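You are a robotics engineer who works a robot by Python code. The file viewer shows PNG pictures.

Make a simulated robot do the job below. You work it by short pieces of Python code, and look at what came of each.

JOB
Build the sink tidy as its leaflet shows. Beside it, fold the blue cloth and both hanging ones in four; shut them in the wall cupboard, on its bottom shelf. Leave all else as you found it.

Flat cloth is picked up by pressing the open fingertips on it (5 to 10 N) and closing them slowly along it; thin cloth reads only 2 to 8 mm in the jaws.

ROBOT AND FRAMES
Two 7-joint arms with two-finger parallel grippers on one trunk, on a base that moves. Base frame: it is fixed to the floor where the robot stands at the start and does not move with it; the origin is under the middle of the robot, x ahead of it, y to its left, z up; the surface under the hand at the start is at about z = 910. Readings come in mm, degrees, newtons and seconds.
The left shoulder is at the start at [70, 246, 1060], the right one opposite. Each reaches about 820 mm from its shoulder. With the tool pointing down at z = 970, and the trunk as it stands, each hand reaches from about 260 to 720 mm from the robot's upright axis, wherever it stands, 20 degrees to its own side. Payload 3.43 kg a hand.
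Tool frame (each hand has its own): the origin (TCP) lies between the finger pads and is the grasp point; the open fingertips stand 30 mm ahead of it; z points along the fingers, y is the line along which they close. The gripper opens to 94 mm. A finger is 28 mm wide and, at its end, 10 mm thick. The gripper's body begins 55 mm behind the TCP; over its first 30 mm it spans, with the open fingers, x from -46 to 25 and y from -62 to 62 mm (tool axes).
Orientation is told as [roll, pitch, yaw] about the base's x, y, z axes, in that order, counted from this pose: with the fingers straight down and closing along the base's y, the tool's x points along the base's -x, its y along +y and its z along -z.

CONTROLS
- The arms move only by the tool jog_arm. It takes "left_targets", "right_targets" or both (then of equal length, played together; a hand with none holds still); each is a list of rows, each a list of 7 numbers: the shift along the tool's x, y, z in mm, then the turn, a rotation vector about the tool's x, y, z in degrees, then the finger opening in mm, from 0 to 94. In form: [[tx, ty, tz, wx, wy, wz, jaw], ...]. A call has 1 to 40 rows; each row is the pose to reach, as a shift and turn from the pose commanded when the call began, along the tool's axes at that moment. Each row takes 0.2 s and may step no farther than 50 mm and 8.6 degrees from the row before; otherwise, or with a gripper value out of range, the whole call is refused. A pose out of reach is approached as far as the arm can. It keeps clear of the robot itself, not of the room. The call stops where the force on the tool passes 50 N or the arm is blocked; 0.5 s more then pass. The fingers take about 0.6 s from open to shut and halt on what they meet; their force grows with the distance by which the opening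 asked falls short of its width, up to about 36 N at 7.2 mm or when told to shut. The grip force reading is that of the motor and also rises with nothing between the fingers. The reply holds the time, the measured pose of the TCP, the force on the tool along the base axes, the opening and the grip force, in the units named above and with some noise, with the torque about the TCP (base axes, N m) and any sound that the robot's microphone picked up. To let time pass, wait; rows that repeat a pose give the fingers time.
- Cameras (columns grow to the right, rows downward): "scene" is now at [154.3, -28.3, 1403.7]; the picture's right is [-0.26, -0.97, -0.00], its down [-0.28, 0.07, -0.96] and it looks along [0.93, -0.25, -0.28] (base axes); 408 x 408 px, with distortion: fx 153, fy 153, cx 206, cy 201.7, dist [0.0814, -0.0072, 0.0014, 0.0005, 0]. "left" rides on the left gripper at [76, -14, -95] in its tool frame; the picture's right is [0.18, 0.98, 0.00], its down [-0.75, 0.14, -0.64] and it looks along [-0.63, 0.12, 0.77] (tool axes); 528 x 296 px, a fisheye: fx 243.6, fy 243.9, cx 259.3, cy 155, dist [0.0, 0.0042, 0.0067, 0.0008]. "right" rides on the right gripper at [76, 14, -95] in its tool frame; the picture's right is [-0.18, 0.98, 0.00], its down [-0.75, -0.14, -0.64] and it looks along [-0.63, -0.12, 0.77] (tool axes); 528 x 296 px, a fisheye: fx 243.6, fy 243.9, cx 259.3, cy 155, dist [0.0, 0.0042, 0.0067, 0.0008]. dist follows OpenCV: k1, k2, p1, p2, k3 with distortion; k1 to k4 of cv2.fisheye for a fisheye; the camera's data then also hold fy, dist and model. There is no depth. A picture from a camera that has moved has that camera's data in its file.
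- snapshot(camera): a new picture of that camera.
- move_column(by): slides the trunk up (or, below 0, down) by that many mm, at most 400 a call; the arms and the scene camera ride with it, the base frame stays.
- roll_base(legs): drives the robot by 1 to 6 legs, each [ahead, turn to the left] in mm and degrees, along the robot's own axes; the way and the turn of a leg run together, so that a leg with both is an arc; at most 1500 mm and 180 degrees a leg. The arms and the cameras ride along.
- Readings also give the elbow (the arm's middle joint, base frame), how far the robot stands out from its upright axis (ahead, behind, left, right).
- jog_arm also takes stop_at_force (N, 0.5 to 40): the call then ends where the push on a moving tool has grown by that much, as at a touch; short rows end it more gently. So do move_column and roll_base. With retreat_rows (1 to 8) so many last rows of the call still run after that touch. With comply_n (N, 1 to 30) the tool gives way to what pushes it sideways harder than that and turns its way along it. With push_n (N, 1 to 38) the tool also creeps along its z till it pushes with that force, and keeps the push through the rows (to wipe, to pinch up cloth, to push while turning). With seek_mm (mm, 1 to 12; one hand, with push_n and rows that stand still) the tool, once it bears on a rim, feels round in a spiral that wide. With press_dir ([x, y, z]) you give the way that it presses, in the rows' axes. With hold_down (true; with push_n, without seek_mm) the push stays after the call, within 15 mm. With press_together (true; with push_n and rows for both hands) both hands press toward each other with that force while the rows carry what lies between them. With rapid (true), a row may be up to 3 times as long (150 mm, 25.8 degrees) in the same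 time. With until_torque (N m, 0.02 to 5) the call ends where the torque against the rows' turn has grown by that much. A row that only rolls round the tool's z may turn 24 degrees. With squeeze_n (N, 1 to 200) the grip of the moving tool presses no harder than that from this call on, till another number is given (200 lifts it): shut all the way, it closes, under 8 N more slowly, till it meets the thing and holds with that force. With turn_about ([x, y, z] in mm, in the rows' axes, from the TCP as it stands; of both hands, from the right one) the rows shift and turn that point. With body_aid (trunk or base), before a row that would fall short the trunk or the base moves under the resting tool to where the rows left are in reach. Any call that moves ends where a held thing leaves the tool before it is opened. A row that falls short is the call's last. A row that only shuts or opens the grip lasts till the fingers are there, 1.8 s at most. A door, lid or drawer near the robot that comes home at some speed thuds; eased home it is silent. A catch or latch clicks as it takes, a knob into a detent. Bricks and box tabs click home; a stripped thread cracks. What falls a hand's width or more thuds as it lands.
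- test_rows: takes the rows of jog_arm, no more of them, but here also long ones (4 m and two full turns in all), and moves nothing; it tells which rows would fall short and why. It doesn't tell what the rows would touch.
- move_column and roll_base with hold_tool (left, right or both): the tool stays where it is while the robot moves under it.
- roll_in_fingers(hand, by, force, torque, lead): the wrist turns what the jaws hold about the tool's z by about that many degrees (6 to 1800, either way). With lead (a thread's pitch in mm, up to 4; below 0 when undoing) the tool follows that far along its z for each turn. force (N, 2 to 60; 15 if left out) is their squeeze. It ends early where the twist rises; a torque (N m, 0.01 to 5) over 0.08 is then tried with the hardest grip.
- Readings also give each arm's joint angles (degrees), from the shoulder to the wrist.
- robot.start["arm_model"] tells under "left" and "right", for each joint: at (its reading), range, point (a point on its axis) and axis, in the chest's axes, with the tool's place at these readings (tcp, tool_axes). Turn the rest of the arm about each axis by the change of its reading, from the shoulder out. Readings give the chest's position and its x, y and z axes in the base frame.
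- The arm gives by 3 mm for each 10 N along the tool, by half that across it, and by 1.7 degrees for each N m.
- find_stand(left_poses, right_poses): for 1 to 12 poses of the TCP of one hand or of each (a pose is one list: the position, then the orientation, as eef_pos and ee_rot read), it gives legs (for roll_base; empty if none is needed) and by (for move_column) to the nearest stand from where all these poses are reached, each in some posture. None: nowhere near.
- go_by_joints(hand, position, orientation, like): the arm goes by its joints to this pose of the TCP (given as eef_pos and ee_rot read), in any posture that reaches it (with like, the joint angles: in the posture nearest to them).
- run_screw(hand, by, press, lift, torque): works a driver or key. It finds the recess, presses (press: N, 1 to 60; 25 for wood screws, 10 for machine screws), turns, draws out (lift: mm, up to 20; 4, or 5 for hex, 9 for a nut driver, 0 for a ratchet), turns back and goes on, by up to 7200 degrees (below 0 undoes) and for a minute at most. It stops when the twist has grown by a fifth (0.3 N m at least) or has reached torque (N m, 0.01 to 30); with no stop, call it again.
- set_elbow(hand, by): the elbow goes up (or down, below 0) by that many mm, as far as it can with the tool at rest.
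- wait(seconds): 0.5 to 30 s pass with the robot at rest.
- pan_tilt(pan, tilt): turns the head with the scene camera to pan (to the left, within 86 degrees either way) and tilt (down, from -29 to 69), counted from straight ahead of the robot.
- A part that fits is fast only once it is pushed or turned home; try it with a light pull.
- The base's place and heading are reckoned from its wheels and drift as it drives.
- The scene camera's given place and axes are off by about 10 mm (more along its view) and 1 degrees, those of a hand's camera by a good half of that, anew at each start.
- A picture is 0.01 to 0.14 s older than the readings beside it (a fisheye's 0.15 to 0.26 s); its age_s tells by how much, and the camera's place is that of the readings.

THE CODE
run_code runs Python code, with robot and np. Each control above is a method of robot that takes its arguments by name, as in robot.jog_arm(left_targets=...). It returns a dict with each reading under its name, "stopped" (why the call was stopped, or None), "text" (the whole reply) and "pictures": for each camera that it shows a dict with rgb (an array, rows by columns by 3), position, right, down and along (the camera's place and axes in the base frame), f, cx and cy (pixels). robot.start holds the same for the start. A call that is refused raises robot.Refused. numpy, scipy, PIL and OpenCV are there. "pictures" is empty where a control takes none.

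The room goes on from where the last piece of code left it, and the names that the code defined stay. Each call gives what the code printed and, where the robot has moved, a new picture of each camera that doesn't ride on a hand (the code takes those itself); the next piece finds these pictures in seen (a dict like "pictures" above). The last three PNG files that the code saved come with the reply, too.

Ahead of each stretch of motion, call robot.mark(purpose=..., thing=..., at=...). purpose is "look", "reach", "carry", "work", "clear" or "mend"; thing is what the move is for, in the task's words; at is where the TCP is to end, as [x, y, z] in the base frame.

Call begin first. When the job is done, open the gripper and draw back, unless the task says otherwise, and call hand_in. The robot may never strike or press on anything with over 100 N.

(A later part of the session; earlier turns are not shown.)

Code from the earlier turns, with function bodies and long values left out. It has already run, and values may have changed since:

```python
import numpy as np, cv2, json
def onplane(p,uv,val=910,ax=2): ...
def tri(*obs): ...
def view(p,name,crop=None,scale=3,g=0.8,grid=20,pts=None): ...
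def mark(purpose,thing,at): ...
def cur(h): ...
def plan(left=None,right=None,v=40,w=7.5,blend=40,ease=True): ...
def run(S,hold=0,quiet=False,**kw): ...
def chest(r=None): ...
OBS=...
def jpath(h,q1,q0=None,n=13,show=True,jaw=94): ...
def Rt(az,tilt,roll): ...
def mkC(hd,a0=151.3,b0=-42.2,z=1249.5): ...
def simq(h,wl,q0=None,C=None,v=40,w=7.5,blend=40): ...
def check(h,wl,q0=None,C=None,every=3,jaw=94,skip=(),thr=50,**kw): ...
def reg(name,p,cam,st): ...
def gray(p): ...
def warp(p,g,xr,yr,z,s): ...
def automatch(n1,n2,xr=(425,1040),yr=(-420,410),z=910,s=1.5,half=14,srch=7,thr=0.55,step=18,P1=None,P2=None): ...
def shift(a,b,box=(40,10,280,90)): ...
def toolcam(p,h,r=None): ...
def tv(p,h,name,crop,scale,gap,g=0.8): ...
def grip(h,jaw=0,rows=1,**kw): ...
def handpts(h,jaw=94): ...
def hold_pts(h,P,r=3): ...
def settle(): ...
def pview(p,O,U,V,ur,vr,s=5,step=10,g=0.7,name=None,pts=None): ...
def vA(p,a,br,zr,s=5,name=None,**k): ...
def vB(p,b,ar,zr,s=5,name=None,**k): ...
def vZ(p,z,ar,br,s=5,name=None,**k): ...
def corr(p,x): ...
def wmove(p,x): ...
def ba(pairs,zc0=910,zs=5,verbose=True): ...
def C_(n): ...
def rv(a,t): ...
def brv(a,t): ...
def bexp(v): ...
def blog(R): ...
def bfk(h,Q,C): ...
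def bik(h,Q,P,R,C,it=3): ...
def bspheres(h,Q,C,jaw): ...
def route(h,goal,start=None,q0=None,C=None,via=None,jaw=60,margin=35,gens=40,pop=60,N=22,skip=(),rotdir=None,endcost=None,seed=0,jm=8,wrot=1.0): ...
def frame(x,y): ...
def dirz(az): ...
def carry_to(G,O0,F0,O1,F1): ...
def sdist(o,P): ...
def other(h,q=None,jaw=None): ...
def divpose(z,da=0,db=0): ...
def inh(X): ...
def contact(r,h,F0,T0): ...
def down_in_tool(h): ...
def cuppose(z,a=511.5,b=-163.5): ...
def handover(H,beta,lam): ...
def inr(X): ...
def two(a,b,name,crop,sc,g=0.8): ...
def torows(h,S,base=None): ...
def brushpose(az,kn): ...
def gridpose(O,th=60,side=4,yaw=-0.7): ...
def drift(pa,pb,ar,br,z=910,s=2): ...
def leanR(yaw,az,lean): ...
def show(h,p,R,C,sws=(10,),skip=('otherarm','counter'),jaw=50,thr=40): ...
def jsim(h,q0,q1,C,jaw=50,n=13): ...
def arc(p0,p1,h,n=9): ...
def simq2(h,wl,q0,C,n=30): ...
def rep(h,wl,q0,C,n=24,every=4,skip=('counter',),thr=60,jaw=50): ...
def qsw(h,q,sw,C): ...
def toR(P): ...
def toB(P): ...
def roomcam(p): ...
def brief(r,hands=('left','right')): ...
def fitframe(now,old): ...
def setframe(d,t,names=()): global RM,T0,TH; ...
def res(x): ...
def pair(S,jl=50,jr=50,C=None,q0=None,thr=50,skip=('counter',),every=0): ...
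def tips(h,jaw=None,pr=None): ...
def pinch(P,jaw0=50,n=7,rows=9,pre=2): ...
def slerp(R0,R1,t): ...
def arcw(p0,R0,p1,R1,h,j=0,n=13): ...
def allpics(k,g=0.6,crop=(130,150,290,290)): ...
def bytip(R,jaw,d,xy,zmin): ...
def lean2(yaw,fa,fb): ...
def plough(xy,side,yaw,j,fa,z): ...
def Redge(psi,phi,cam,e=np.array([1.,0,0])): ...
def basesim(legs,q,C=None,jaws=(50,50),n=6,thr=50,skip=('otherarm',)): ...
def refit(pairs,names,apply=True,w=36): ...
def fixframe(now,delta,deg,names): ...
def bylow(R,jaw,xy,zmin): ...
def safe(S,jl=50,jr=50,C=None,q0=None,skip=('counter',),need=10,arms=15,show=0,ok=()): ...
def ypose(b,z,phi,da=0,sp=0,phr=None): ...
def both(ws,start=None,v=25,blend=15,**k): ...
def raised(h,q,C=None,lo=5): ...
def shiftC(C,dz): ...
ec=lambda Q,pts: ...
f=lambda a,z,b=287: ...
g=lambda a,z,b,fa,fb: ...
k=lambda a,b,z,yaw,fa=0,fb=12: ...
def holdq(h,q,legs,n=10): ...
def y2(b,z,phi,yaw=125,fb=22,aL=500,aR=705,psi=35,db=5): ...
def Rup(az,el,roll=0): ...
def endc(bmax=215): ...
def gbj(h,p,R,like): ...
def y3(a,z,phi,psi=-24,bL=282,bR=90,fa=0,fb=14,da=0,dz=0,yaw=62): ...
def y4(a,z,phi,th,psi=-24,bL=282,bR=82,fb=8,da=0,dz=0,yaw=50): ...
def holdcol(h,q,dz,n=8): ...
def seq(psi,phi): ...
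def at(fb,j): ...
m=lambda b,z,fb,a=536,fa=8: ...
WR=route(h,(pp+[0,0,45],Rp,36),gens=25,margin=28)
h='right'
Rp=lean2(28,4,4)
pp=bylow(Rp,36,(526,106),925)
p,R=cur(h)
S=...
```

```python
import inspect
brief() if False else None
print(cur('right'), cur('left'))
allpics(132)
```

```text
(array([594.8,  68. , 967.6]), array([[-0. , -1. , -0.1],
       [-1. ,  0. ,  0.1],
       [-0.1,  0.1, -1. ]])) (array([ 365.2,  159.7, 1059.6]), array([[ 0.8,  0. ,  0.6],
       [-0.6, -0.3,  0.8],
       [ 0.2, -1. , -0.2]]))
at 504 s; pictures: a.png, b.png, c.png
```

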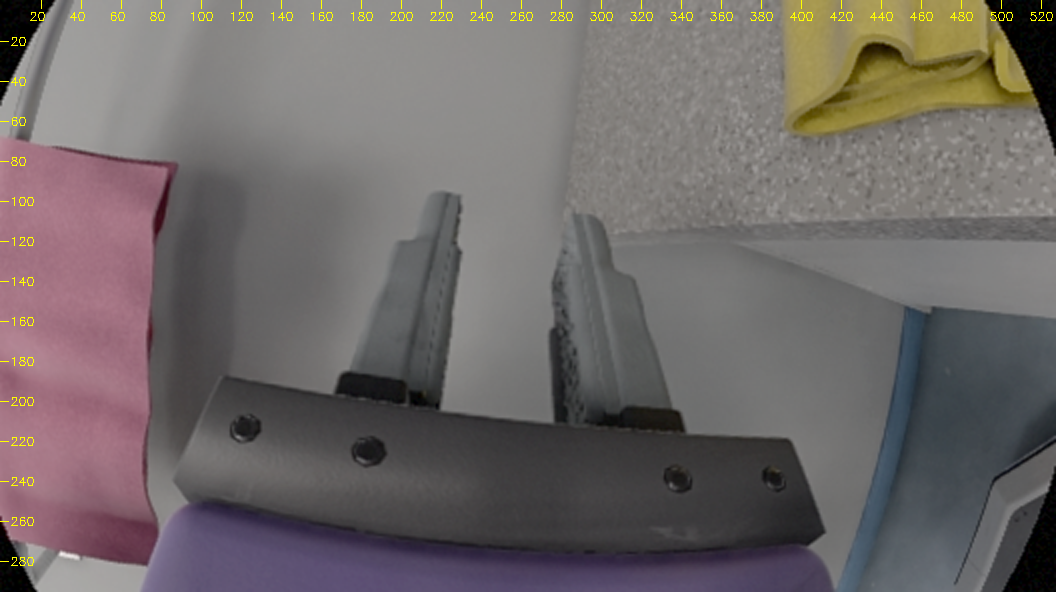

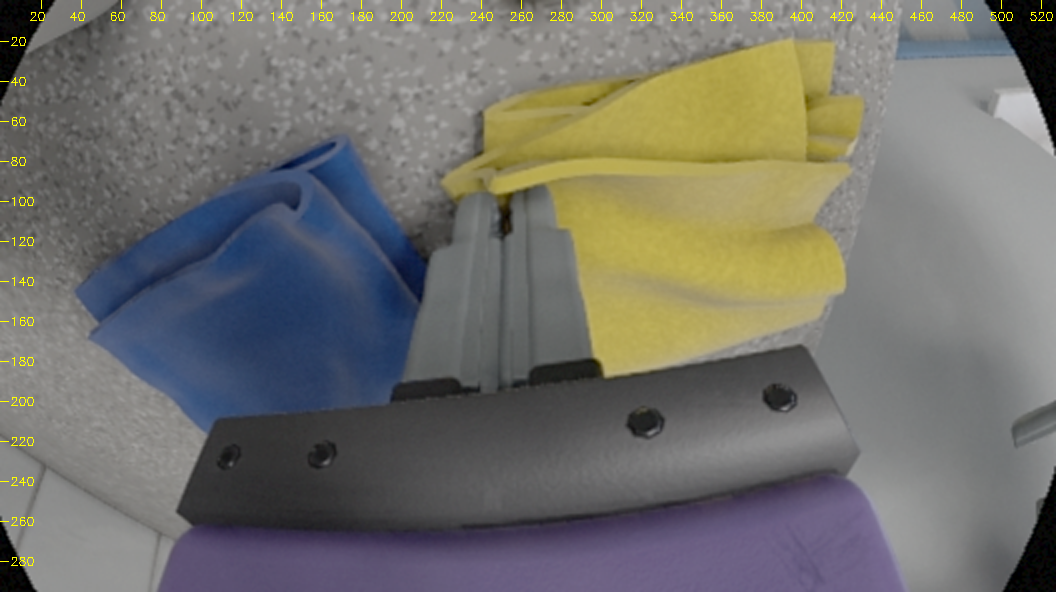

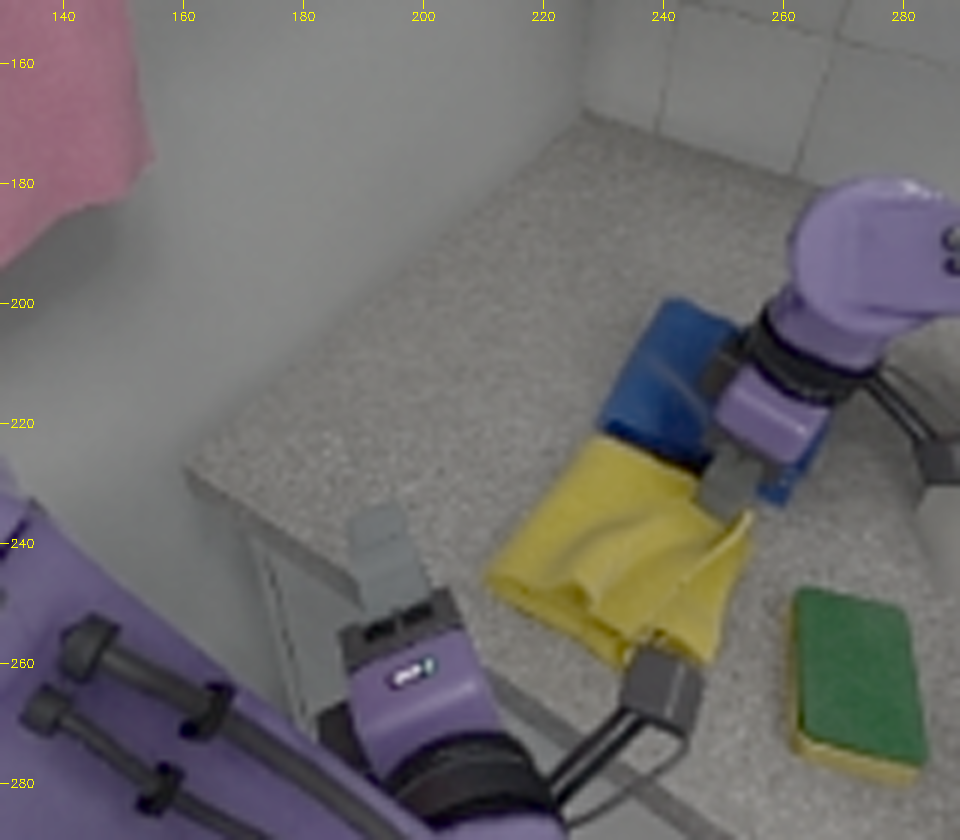

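```python
print(OBS)
p,R=cur('right')
R2=lean2(88,0,8)
S=plan(right=[(p,R,28),(p+[0,0,8],R,30),(p+[-15,5,45],R,34),(np.array([520,100,1035.]),R2,36)],v=30,blend=15)
print(safe(S))
```

```text
{'cupboard': ('box', [710, -300, 1418], [1050, 200, 2200]), 'handle': ('box', [660, -262, 1440], [712, -238, 1615]), 'shelf': ('box', [820, -800, 1340], [1050, -330, 1700]), 'backwall': ('box', [1040, -2000, 0], [1200, 600, 2500]), 'leftwall': ('box', [-900, 411, 0], [1200, 600, 2500]), 'counter': ('box', [425, -2000, 0], [1050, 420, 908]), 'pink': ('box', [150, 325, 1195], [432, 410, 1350]), 'rail': ('box', [105, 342, 1322], [880, 410, 1346]), 'roll': ('cyl', [691, -97], 56, 1142), 'redbottle': ('cyl', [785, -240], 40, 1110), 'spray': ('cyl', [915, -185], 50, 1170), 'tap': ('box', [780, -600, 1050], [1000, -500, 1290]), 'gsponge': ('box', [485, -85, 900], [612, 2, 942]), 'tidy': ('box', [461, -297, 900], [553, -129, 993]), 'trail': ('box', [557, -278, 900], [568, -146, 1042]), 'brush': ('cyl', [511, -162], 15, 1030), 'blue': ('box', [615, 25, 900], [790, 198, 938])}
right 7 rows, end q [149, 39, 37, 119, -36, -69, 26] elb [ 521. -242. 1338.] err 0.000 {'roll': (22, 'fore', 0), 'blue': (3, 'finger', 0)}
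  arms apart 73 at 6
   every row is in reach
False
at 504 s; pictures: scene
```

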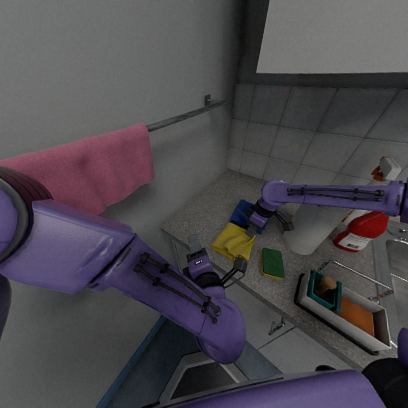

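```python
mark('clear','yellow cloth',(520,100,1035))
r=run(S)
allpics(133)
```

```text
t 505.8 stopped: None
  right p [ 519.5  100.2 1034.1] rpy [ 0.5 -7.9 87.9] F [-0.3  0.1  0. ] T [-0.0, -0.05, -0.03] gap 34.3 gf 0.1 elb [ 520. -241. 1338.] q [149.  39.  37. 119. -35. -69.  26.]
  base [ 81.3 -88.9] hd 43.9 chest z 1148.3
at 506 s; pictures: scene, a.png, b.png, c.png
```

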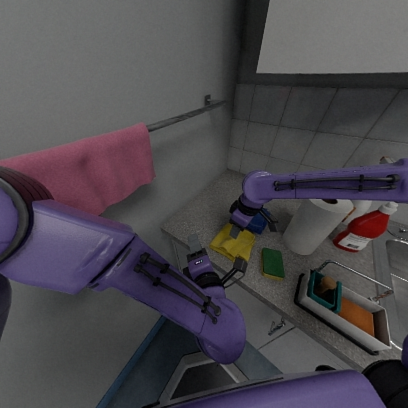

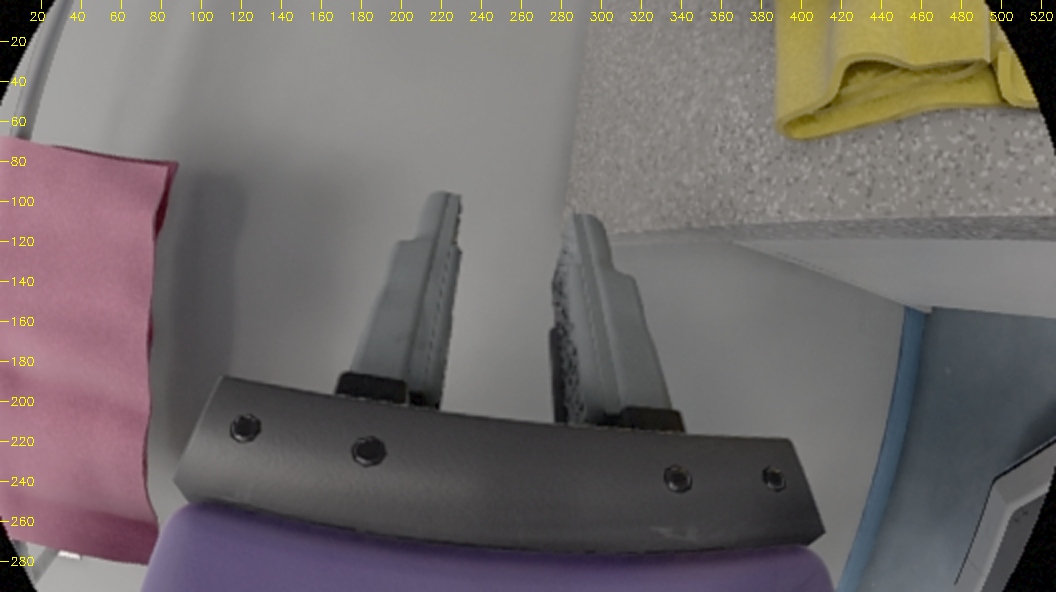

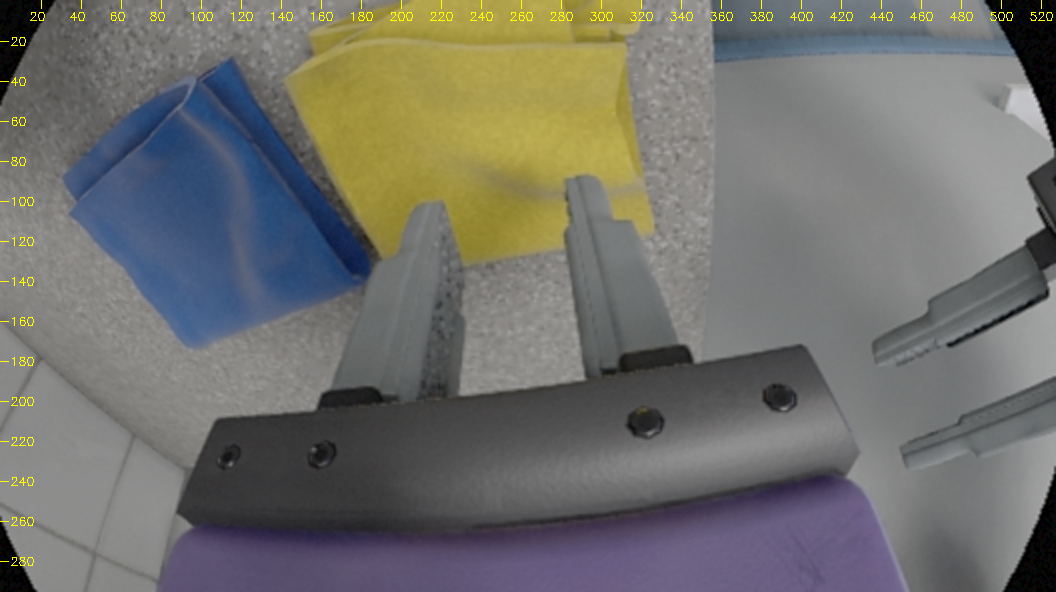

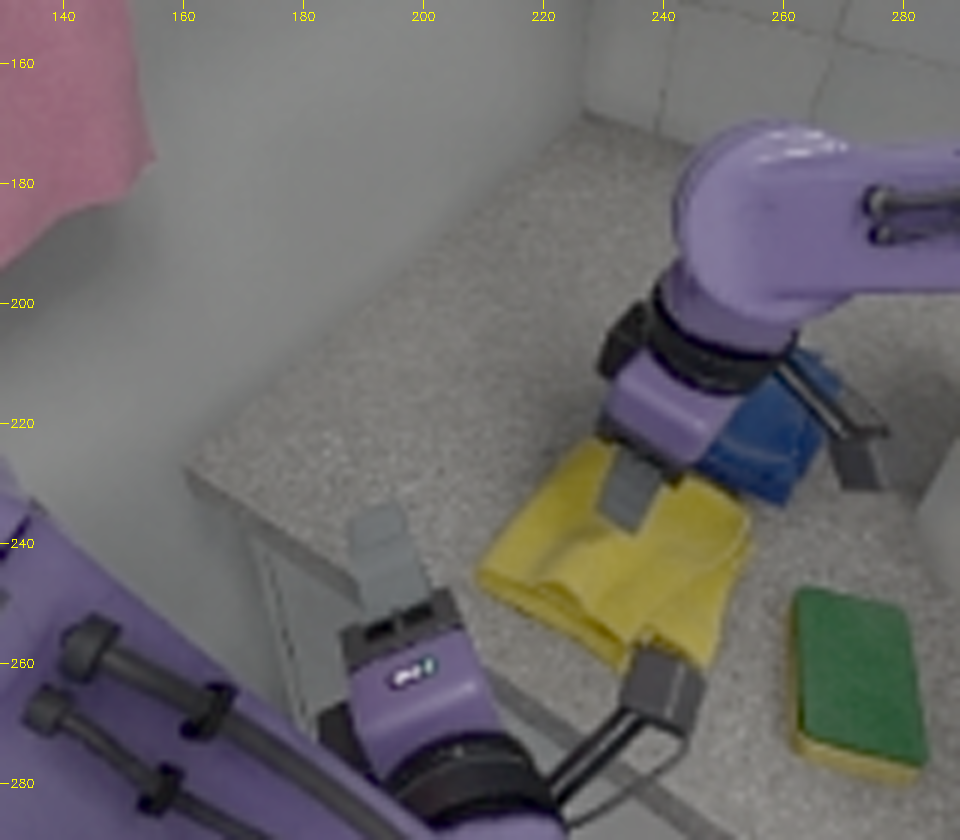

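```python
view(C_('l133'),'a.png',crop=(375,0,528,90),scale=7,g=0.7)
view(C_('s133'),'c.png',crop=(200,210,270,275),scale=14,g=0.7)
```

```text
(p, name, crop=None, scale=3, g=0.8, grid=20, pts=None)
(p, z, ar, br, s=5, name=None, **k)
(p, uv, val=910, ax=2)
(*obs)
at 506 s; pictures: a.png, c.png
```

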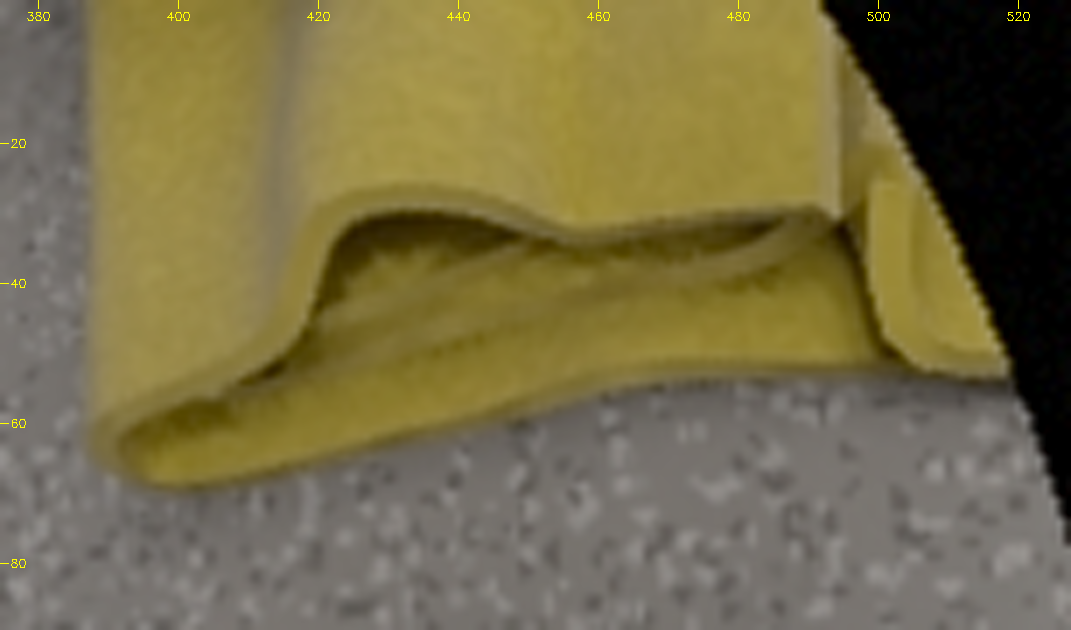

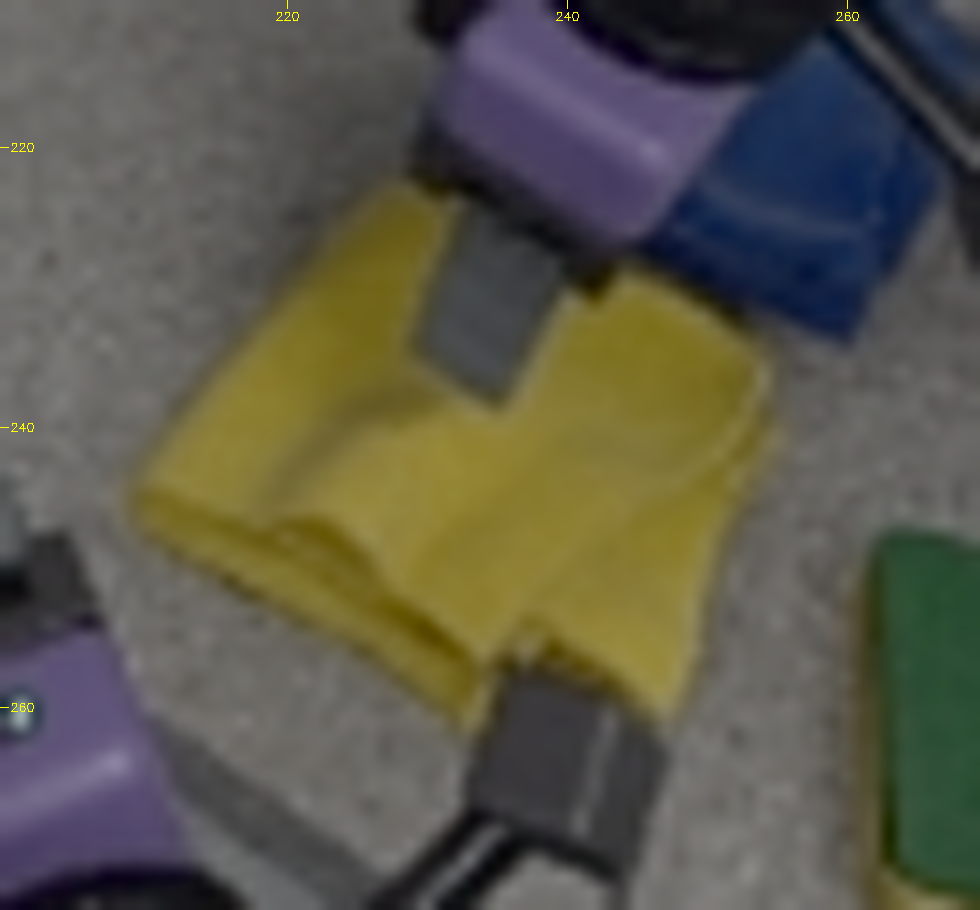

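```python
L,Rr_,Sc=C_('l133'),C_('r133'),C_('s133')
print(tri((L,(493,29)),(Rr_,(312,21))))
print(tri((L,(393,68)),(Rr_,(326,115))))
for uv in [(143,37),(154,17),(312,21),(326,115),(319,14),(287,17),(305,12),(233,131),(190,20),(250,22)]:
    print(uv,np.round(onplane(Rr_,uv,922)),np.round(onplane(Rr_,uv,932)))
vZ(Rr_,926,(420,640),(20,220),s=4,name='b.png',g=0.7)
vZ(Sc,922,(420,640),(0,220),s=4,name='c.png',g=0.7)
view(Rr_,'a.png',crop=(130,0,350,140),scale=5,g=0.8)
```

```text
(array([468.2,  76.6, 940.2]), [[1.1, 0.2], [0.0, 1.0]])
(array([459.7, 180.7, 924.8]), [[-1.6, -0.4], [-0.1, -1.5]])
(143, 37) [[605.  57. 922.]] [[600.  55. 932.]]
(154, 17) [[588.  44. 922.]] [[584.  43. 932.]]
(312, 21) [[465.  82. 922.]] [[467.  78. 932.]]
(326, 115) [[459. 185. 922.]] [[461. 177. 932.]]
(319, 14) [[458.  76. 922.]] [[460.  73. 932.]]
(287, 17) [[484.  75. 922.]] [[485.  72. 932.]]
(305, 12) [[469.  73. 922.]] [[471.  70. 932.]]
(233, 131) [[560. 183. 922.]] [[557. 175. 932.]]
(190, 20) [[561.  57. 922.]] [[558.  55. 932.]]
(250, 22) [[514.  73. 922.]] [[514.  70. 932.]]
at 506 s; pictures: b.png, c.png, a.png
```

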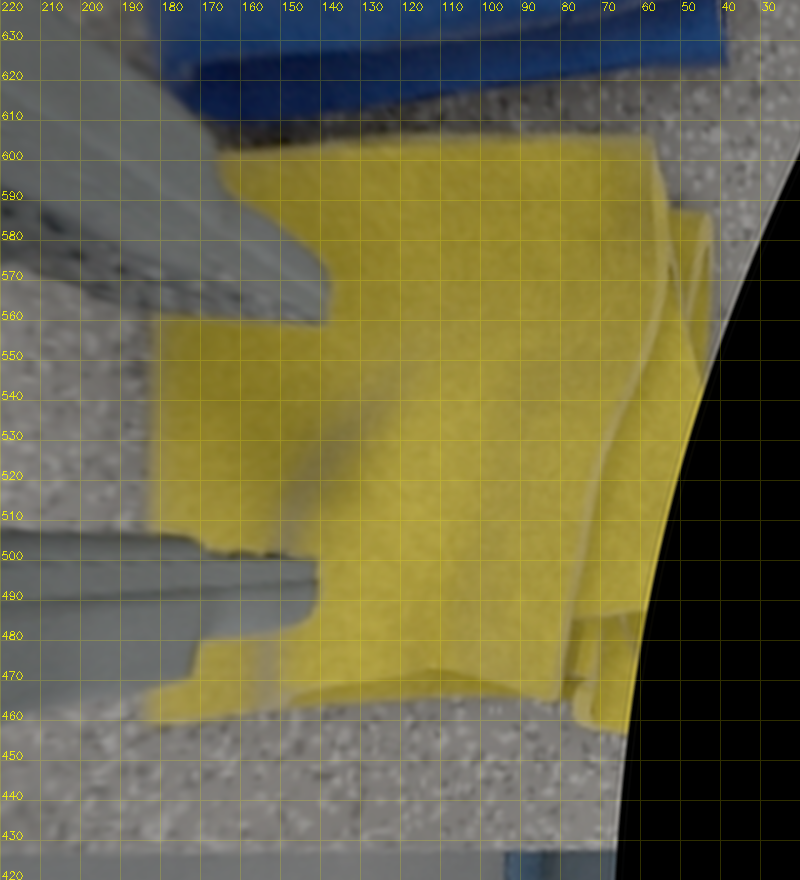

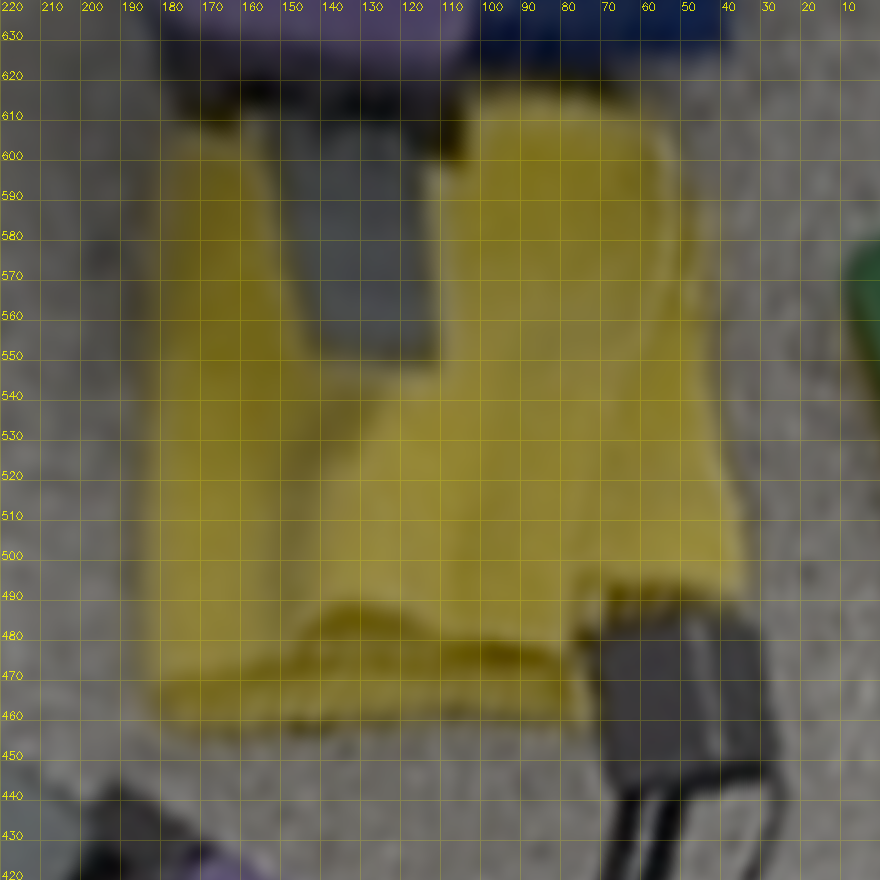

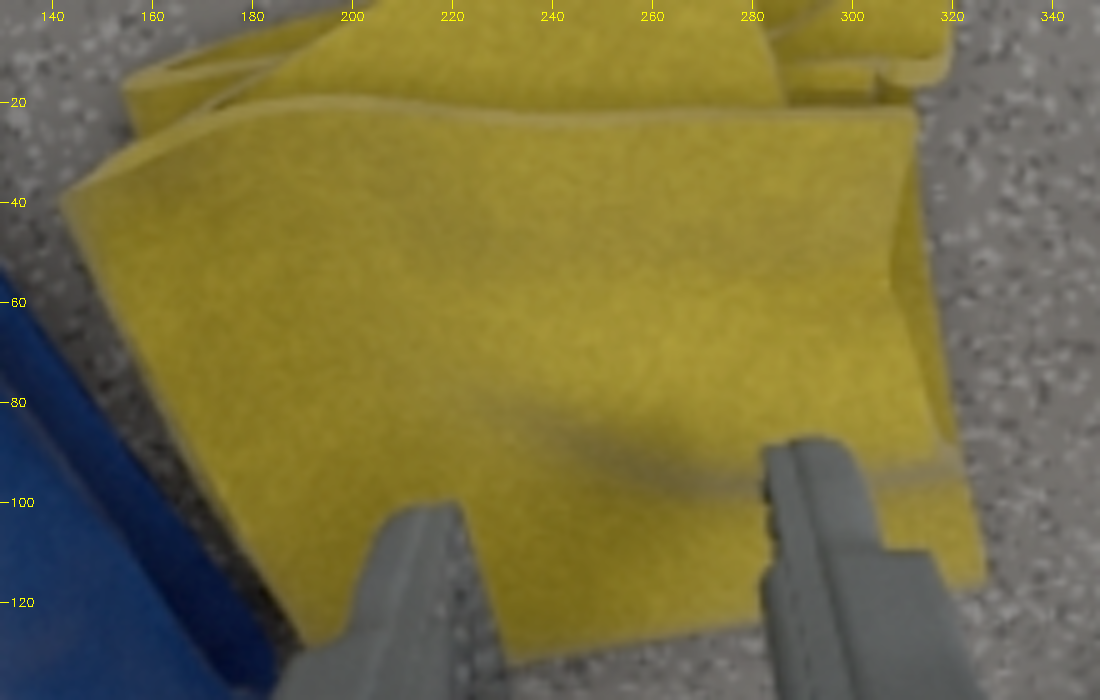

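```python
h='right'; Rp=lean2(88,0,3)
pp=bylow(Rp,36,(503,95),930)
print(pp)
S=plan(right=[(pp+[0,0,25],Rp,36),(pp,Rp,36)],v=30,blend=10)
if safe(S):
    mark('reach','yellow cloth',pp-[0,0,8])
    r=run(S)
    p,R=cur(h)
    r=run({h:[(p,R,36)]*3+[(p,R,20),(p,R,0),(p,R,0)]},push_n=5,press_dir=down_in_tool(h))
    allpics(134,crop=(190,190,280,280))
```

```text
[503.   93.4 960.7]
right 5 rows, end q [141, 33, 34, 121, -44, -61, 29] elb [ 528. -200. 1329.] err 0.000 {}
  arms apart 56 at 4
   every row is in reach
t 507.3 stopped: None
  right p [503.3  93.1 961.2] rpy [-0.  -3.1 88.1] F [ 0.5 -0.2  1.6] T [0.01, 0.01, 0.01] gap 34.4 gf 0.2 elb [ 528. -201. 1329.] q [142.  33.  34. 121. -44. -61.  29.]
  base [ 81.3 -88.9] hd 43.9 chest z 1147.8
t 509.5 stopped: None
  right p [503.8  93.2 958.8] rpy [-0.1 -3.1 88. ] F [ 0.7 -0.1  4.3] T [-0.03, 0.0, 0.02] gap 4.3 gf 22.5 elb [ 529. -199. 1329.] q [141.  33.  34. 121. -44. -61.  29.]
  base [ 81.3 -88.9] hd 43.9 chest z 1147.8
at 510 s; pictures: scene, a.png, b.png, c.png
```

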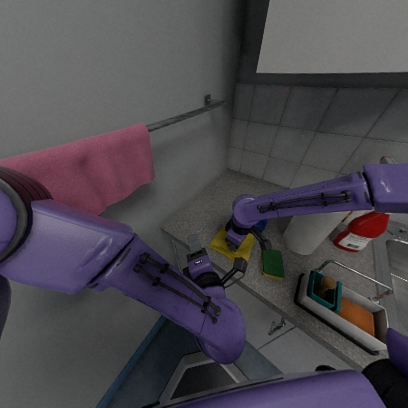

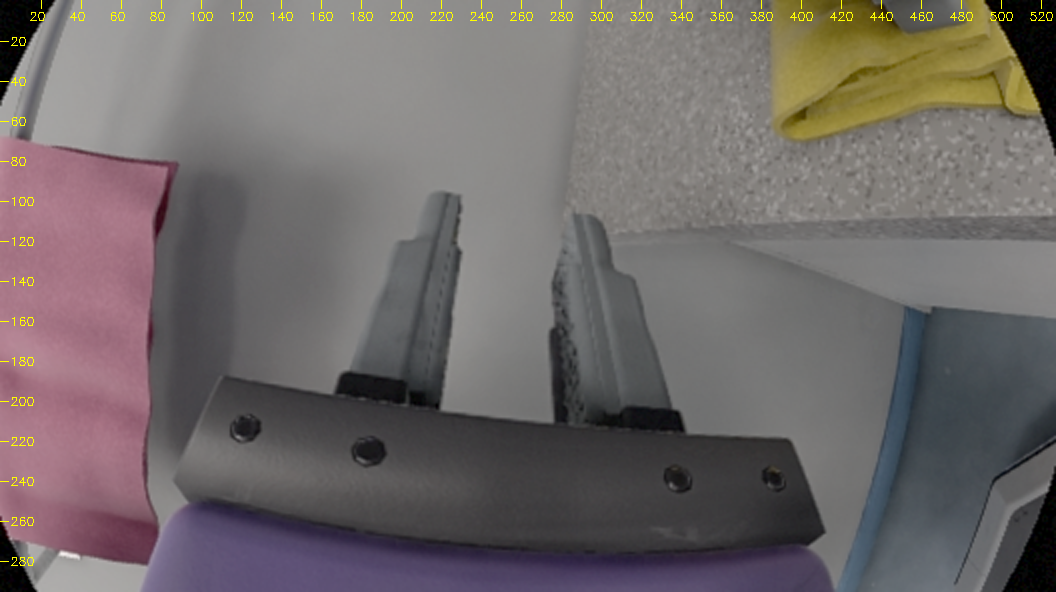

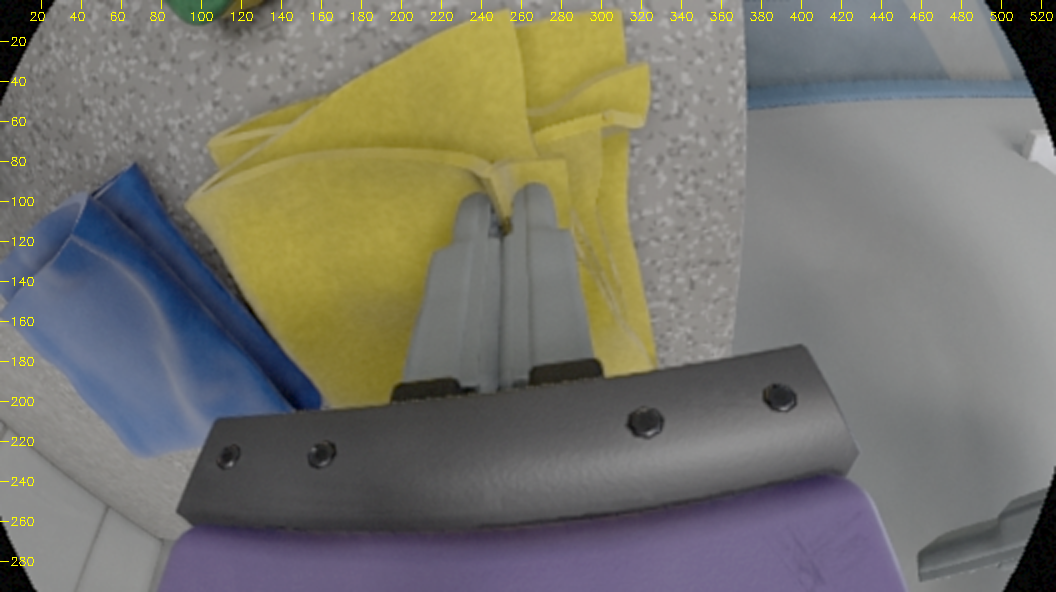

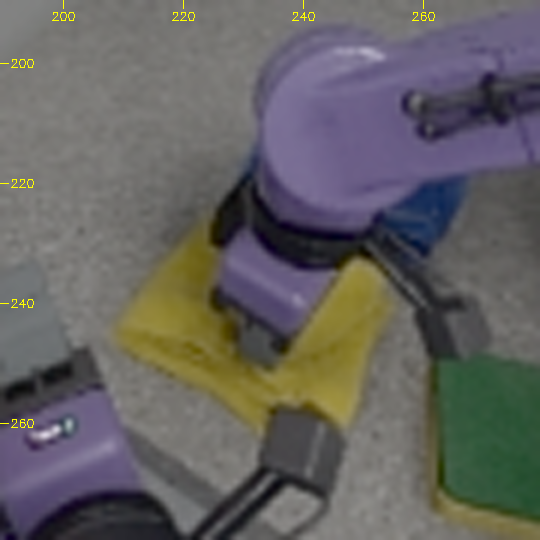

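```python
p,R=cur(h)
S=plan(right=[(p+[-1,-6,12],R,0),(p+[-6,-42,12],R,0),(p+[-6,-44,3],R,0)],v=14,blend=8)
if safe(S):
    mark('work','yellow cloth',p+[-6,-44,3])
    r=run(S)
    allpics(135,crop=(190,190,280,280))
```

```text
right 6 rows, end q [148, 40, 29, 130, -47, -61, 30] elb [ 525. -243. 1331.] err 0.000 {'gsponge': (33, 'finger', 5)}
  arms apart 58 at 0
   every row is in reach
t 511.1 stopped: None
  right p [497.4  49.4 961.1] rpy [-0.1 -3.2 88.1] F [-0.3  1.6  2.4] T [-0.09, -0.03, 0.01] gap 4.3 gf 22.2 elb [ 524. -242. 1333.] q [149.  39.  28. 130. -47. -60.  30.]
  base [ 81.3 -88.9] hd 43.9 chest z 1147.9
at 511 s; pictures: scene, a.png, b.png, c.png
```

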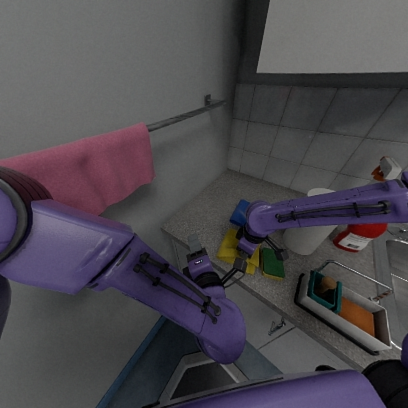

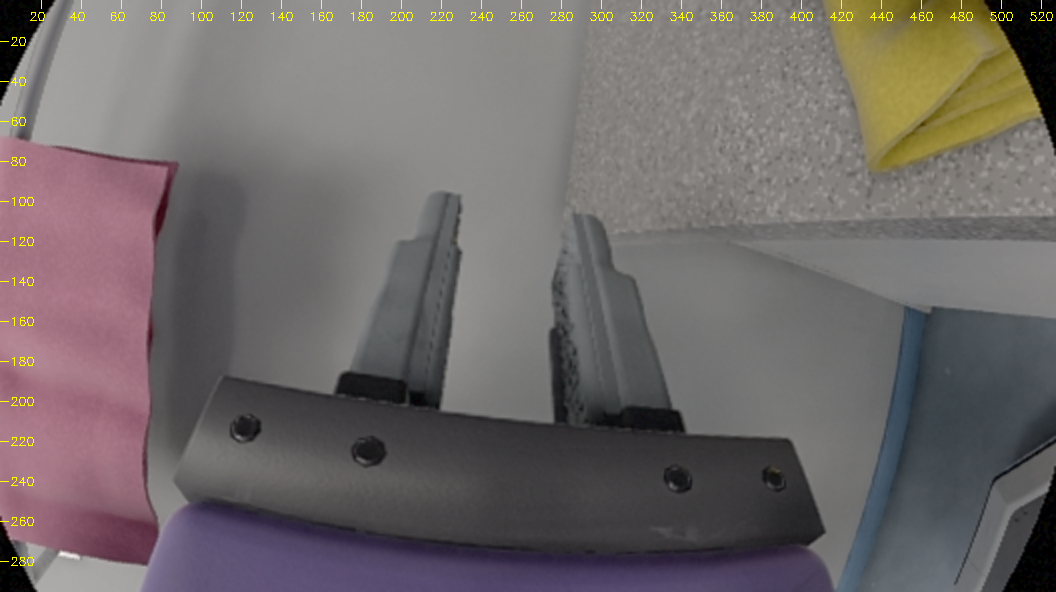

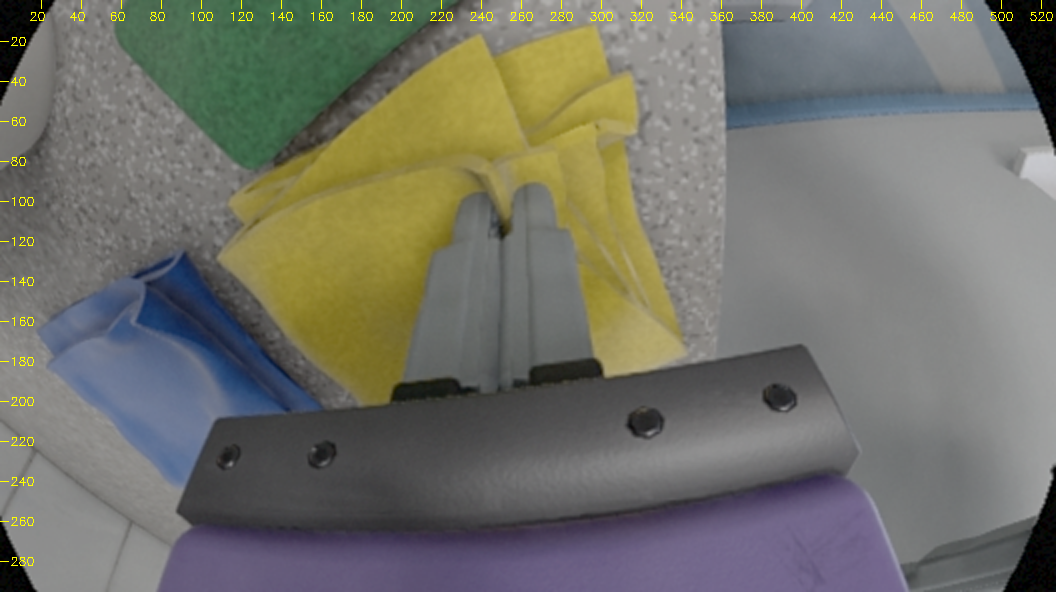

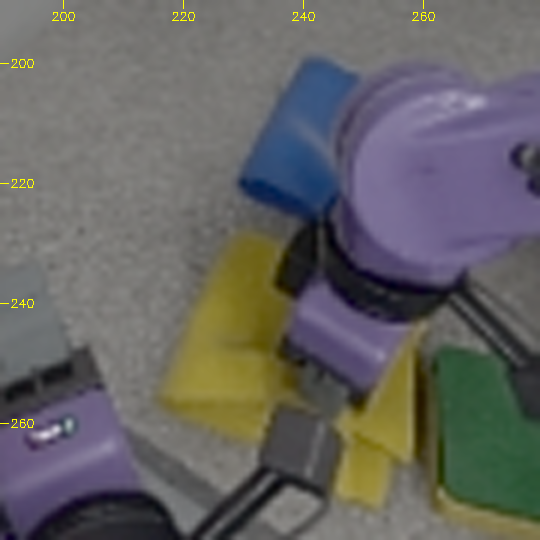

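```python
L,Rr_,Sc=C_('l135'),C_('r135'),C_('s135')
for n,uv,z in [('L1 corner',(297,13),914),('L3 corner',(240,17),924),('L2 corner',(315,36),922),('L2 ridge',(318,63),928),('L4 corner',(277,76),930),('fold near',(342,176),918),('L12 far',(114,100),918),('L34 far',(108,128),926),('sponge',(125,85),941)]:
    print(n,np.round(onplane(Rr_,uv,z)))
vZ(Rr_,922,(420,640),(-30,190),s=4,name='b.png',g=0.7)
view(Rr_,'a.png',crop=(200,0,360,190),scale=5,g=0.8)
view(L,'c.png',crop=(400,0,528,100),scale=7,g=0.7)
```

```text
L1 corner [[462.   1. 914.]]
L3 corner [[492.  -5. 924.]]
L2 corner [[455.  13. 922.]]
L2 ridge [[457.  27. 928.]]
L4 corner [[480.  30. 930.]]
fold near [[440. 136. 918.]]
L12 far [[592.  22. 918.]]
L34 far [[604.  38. 926.]]
sponge [[560.   7. 941.]]
at 511 s; pictures: b.png, a.png, c.png
```

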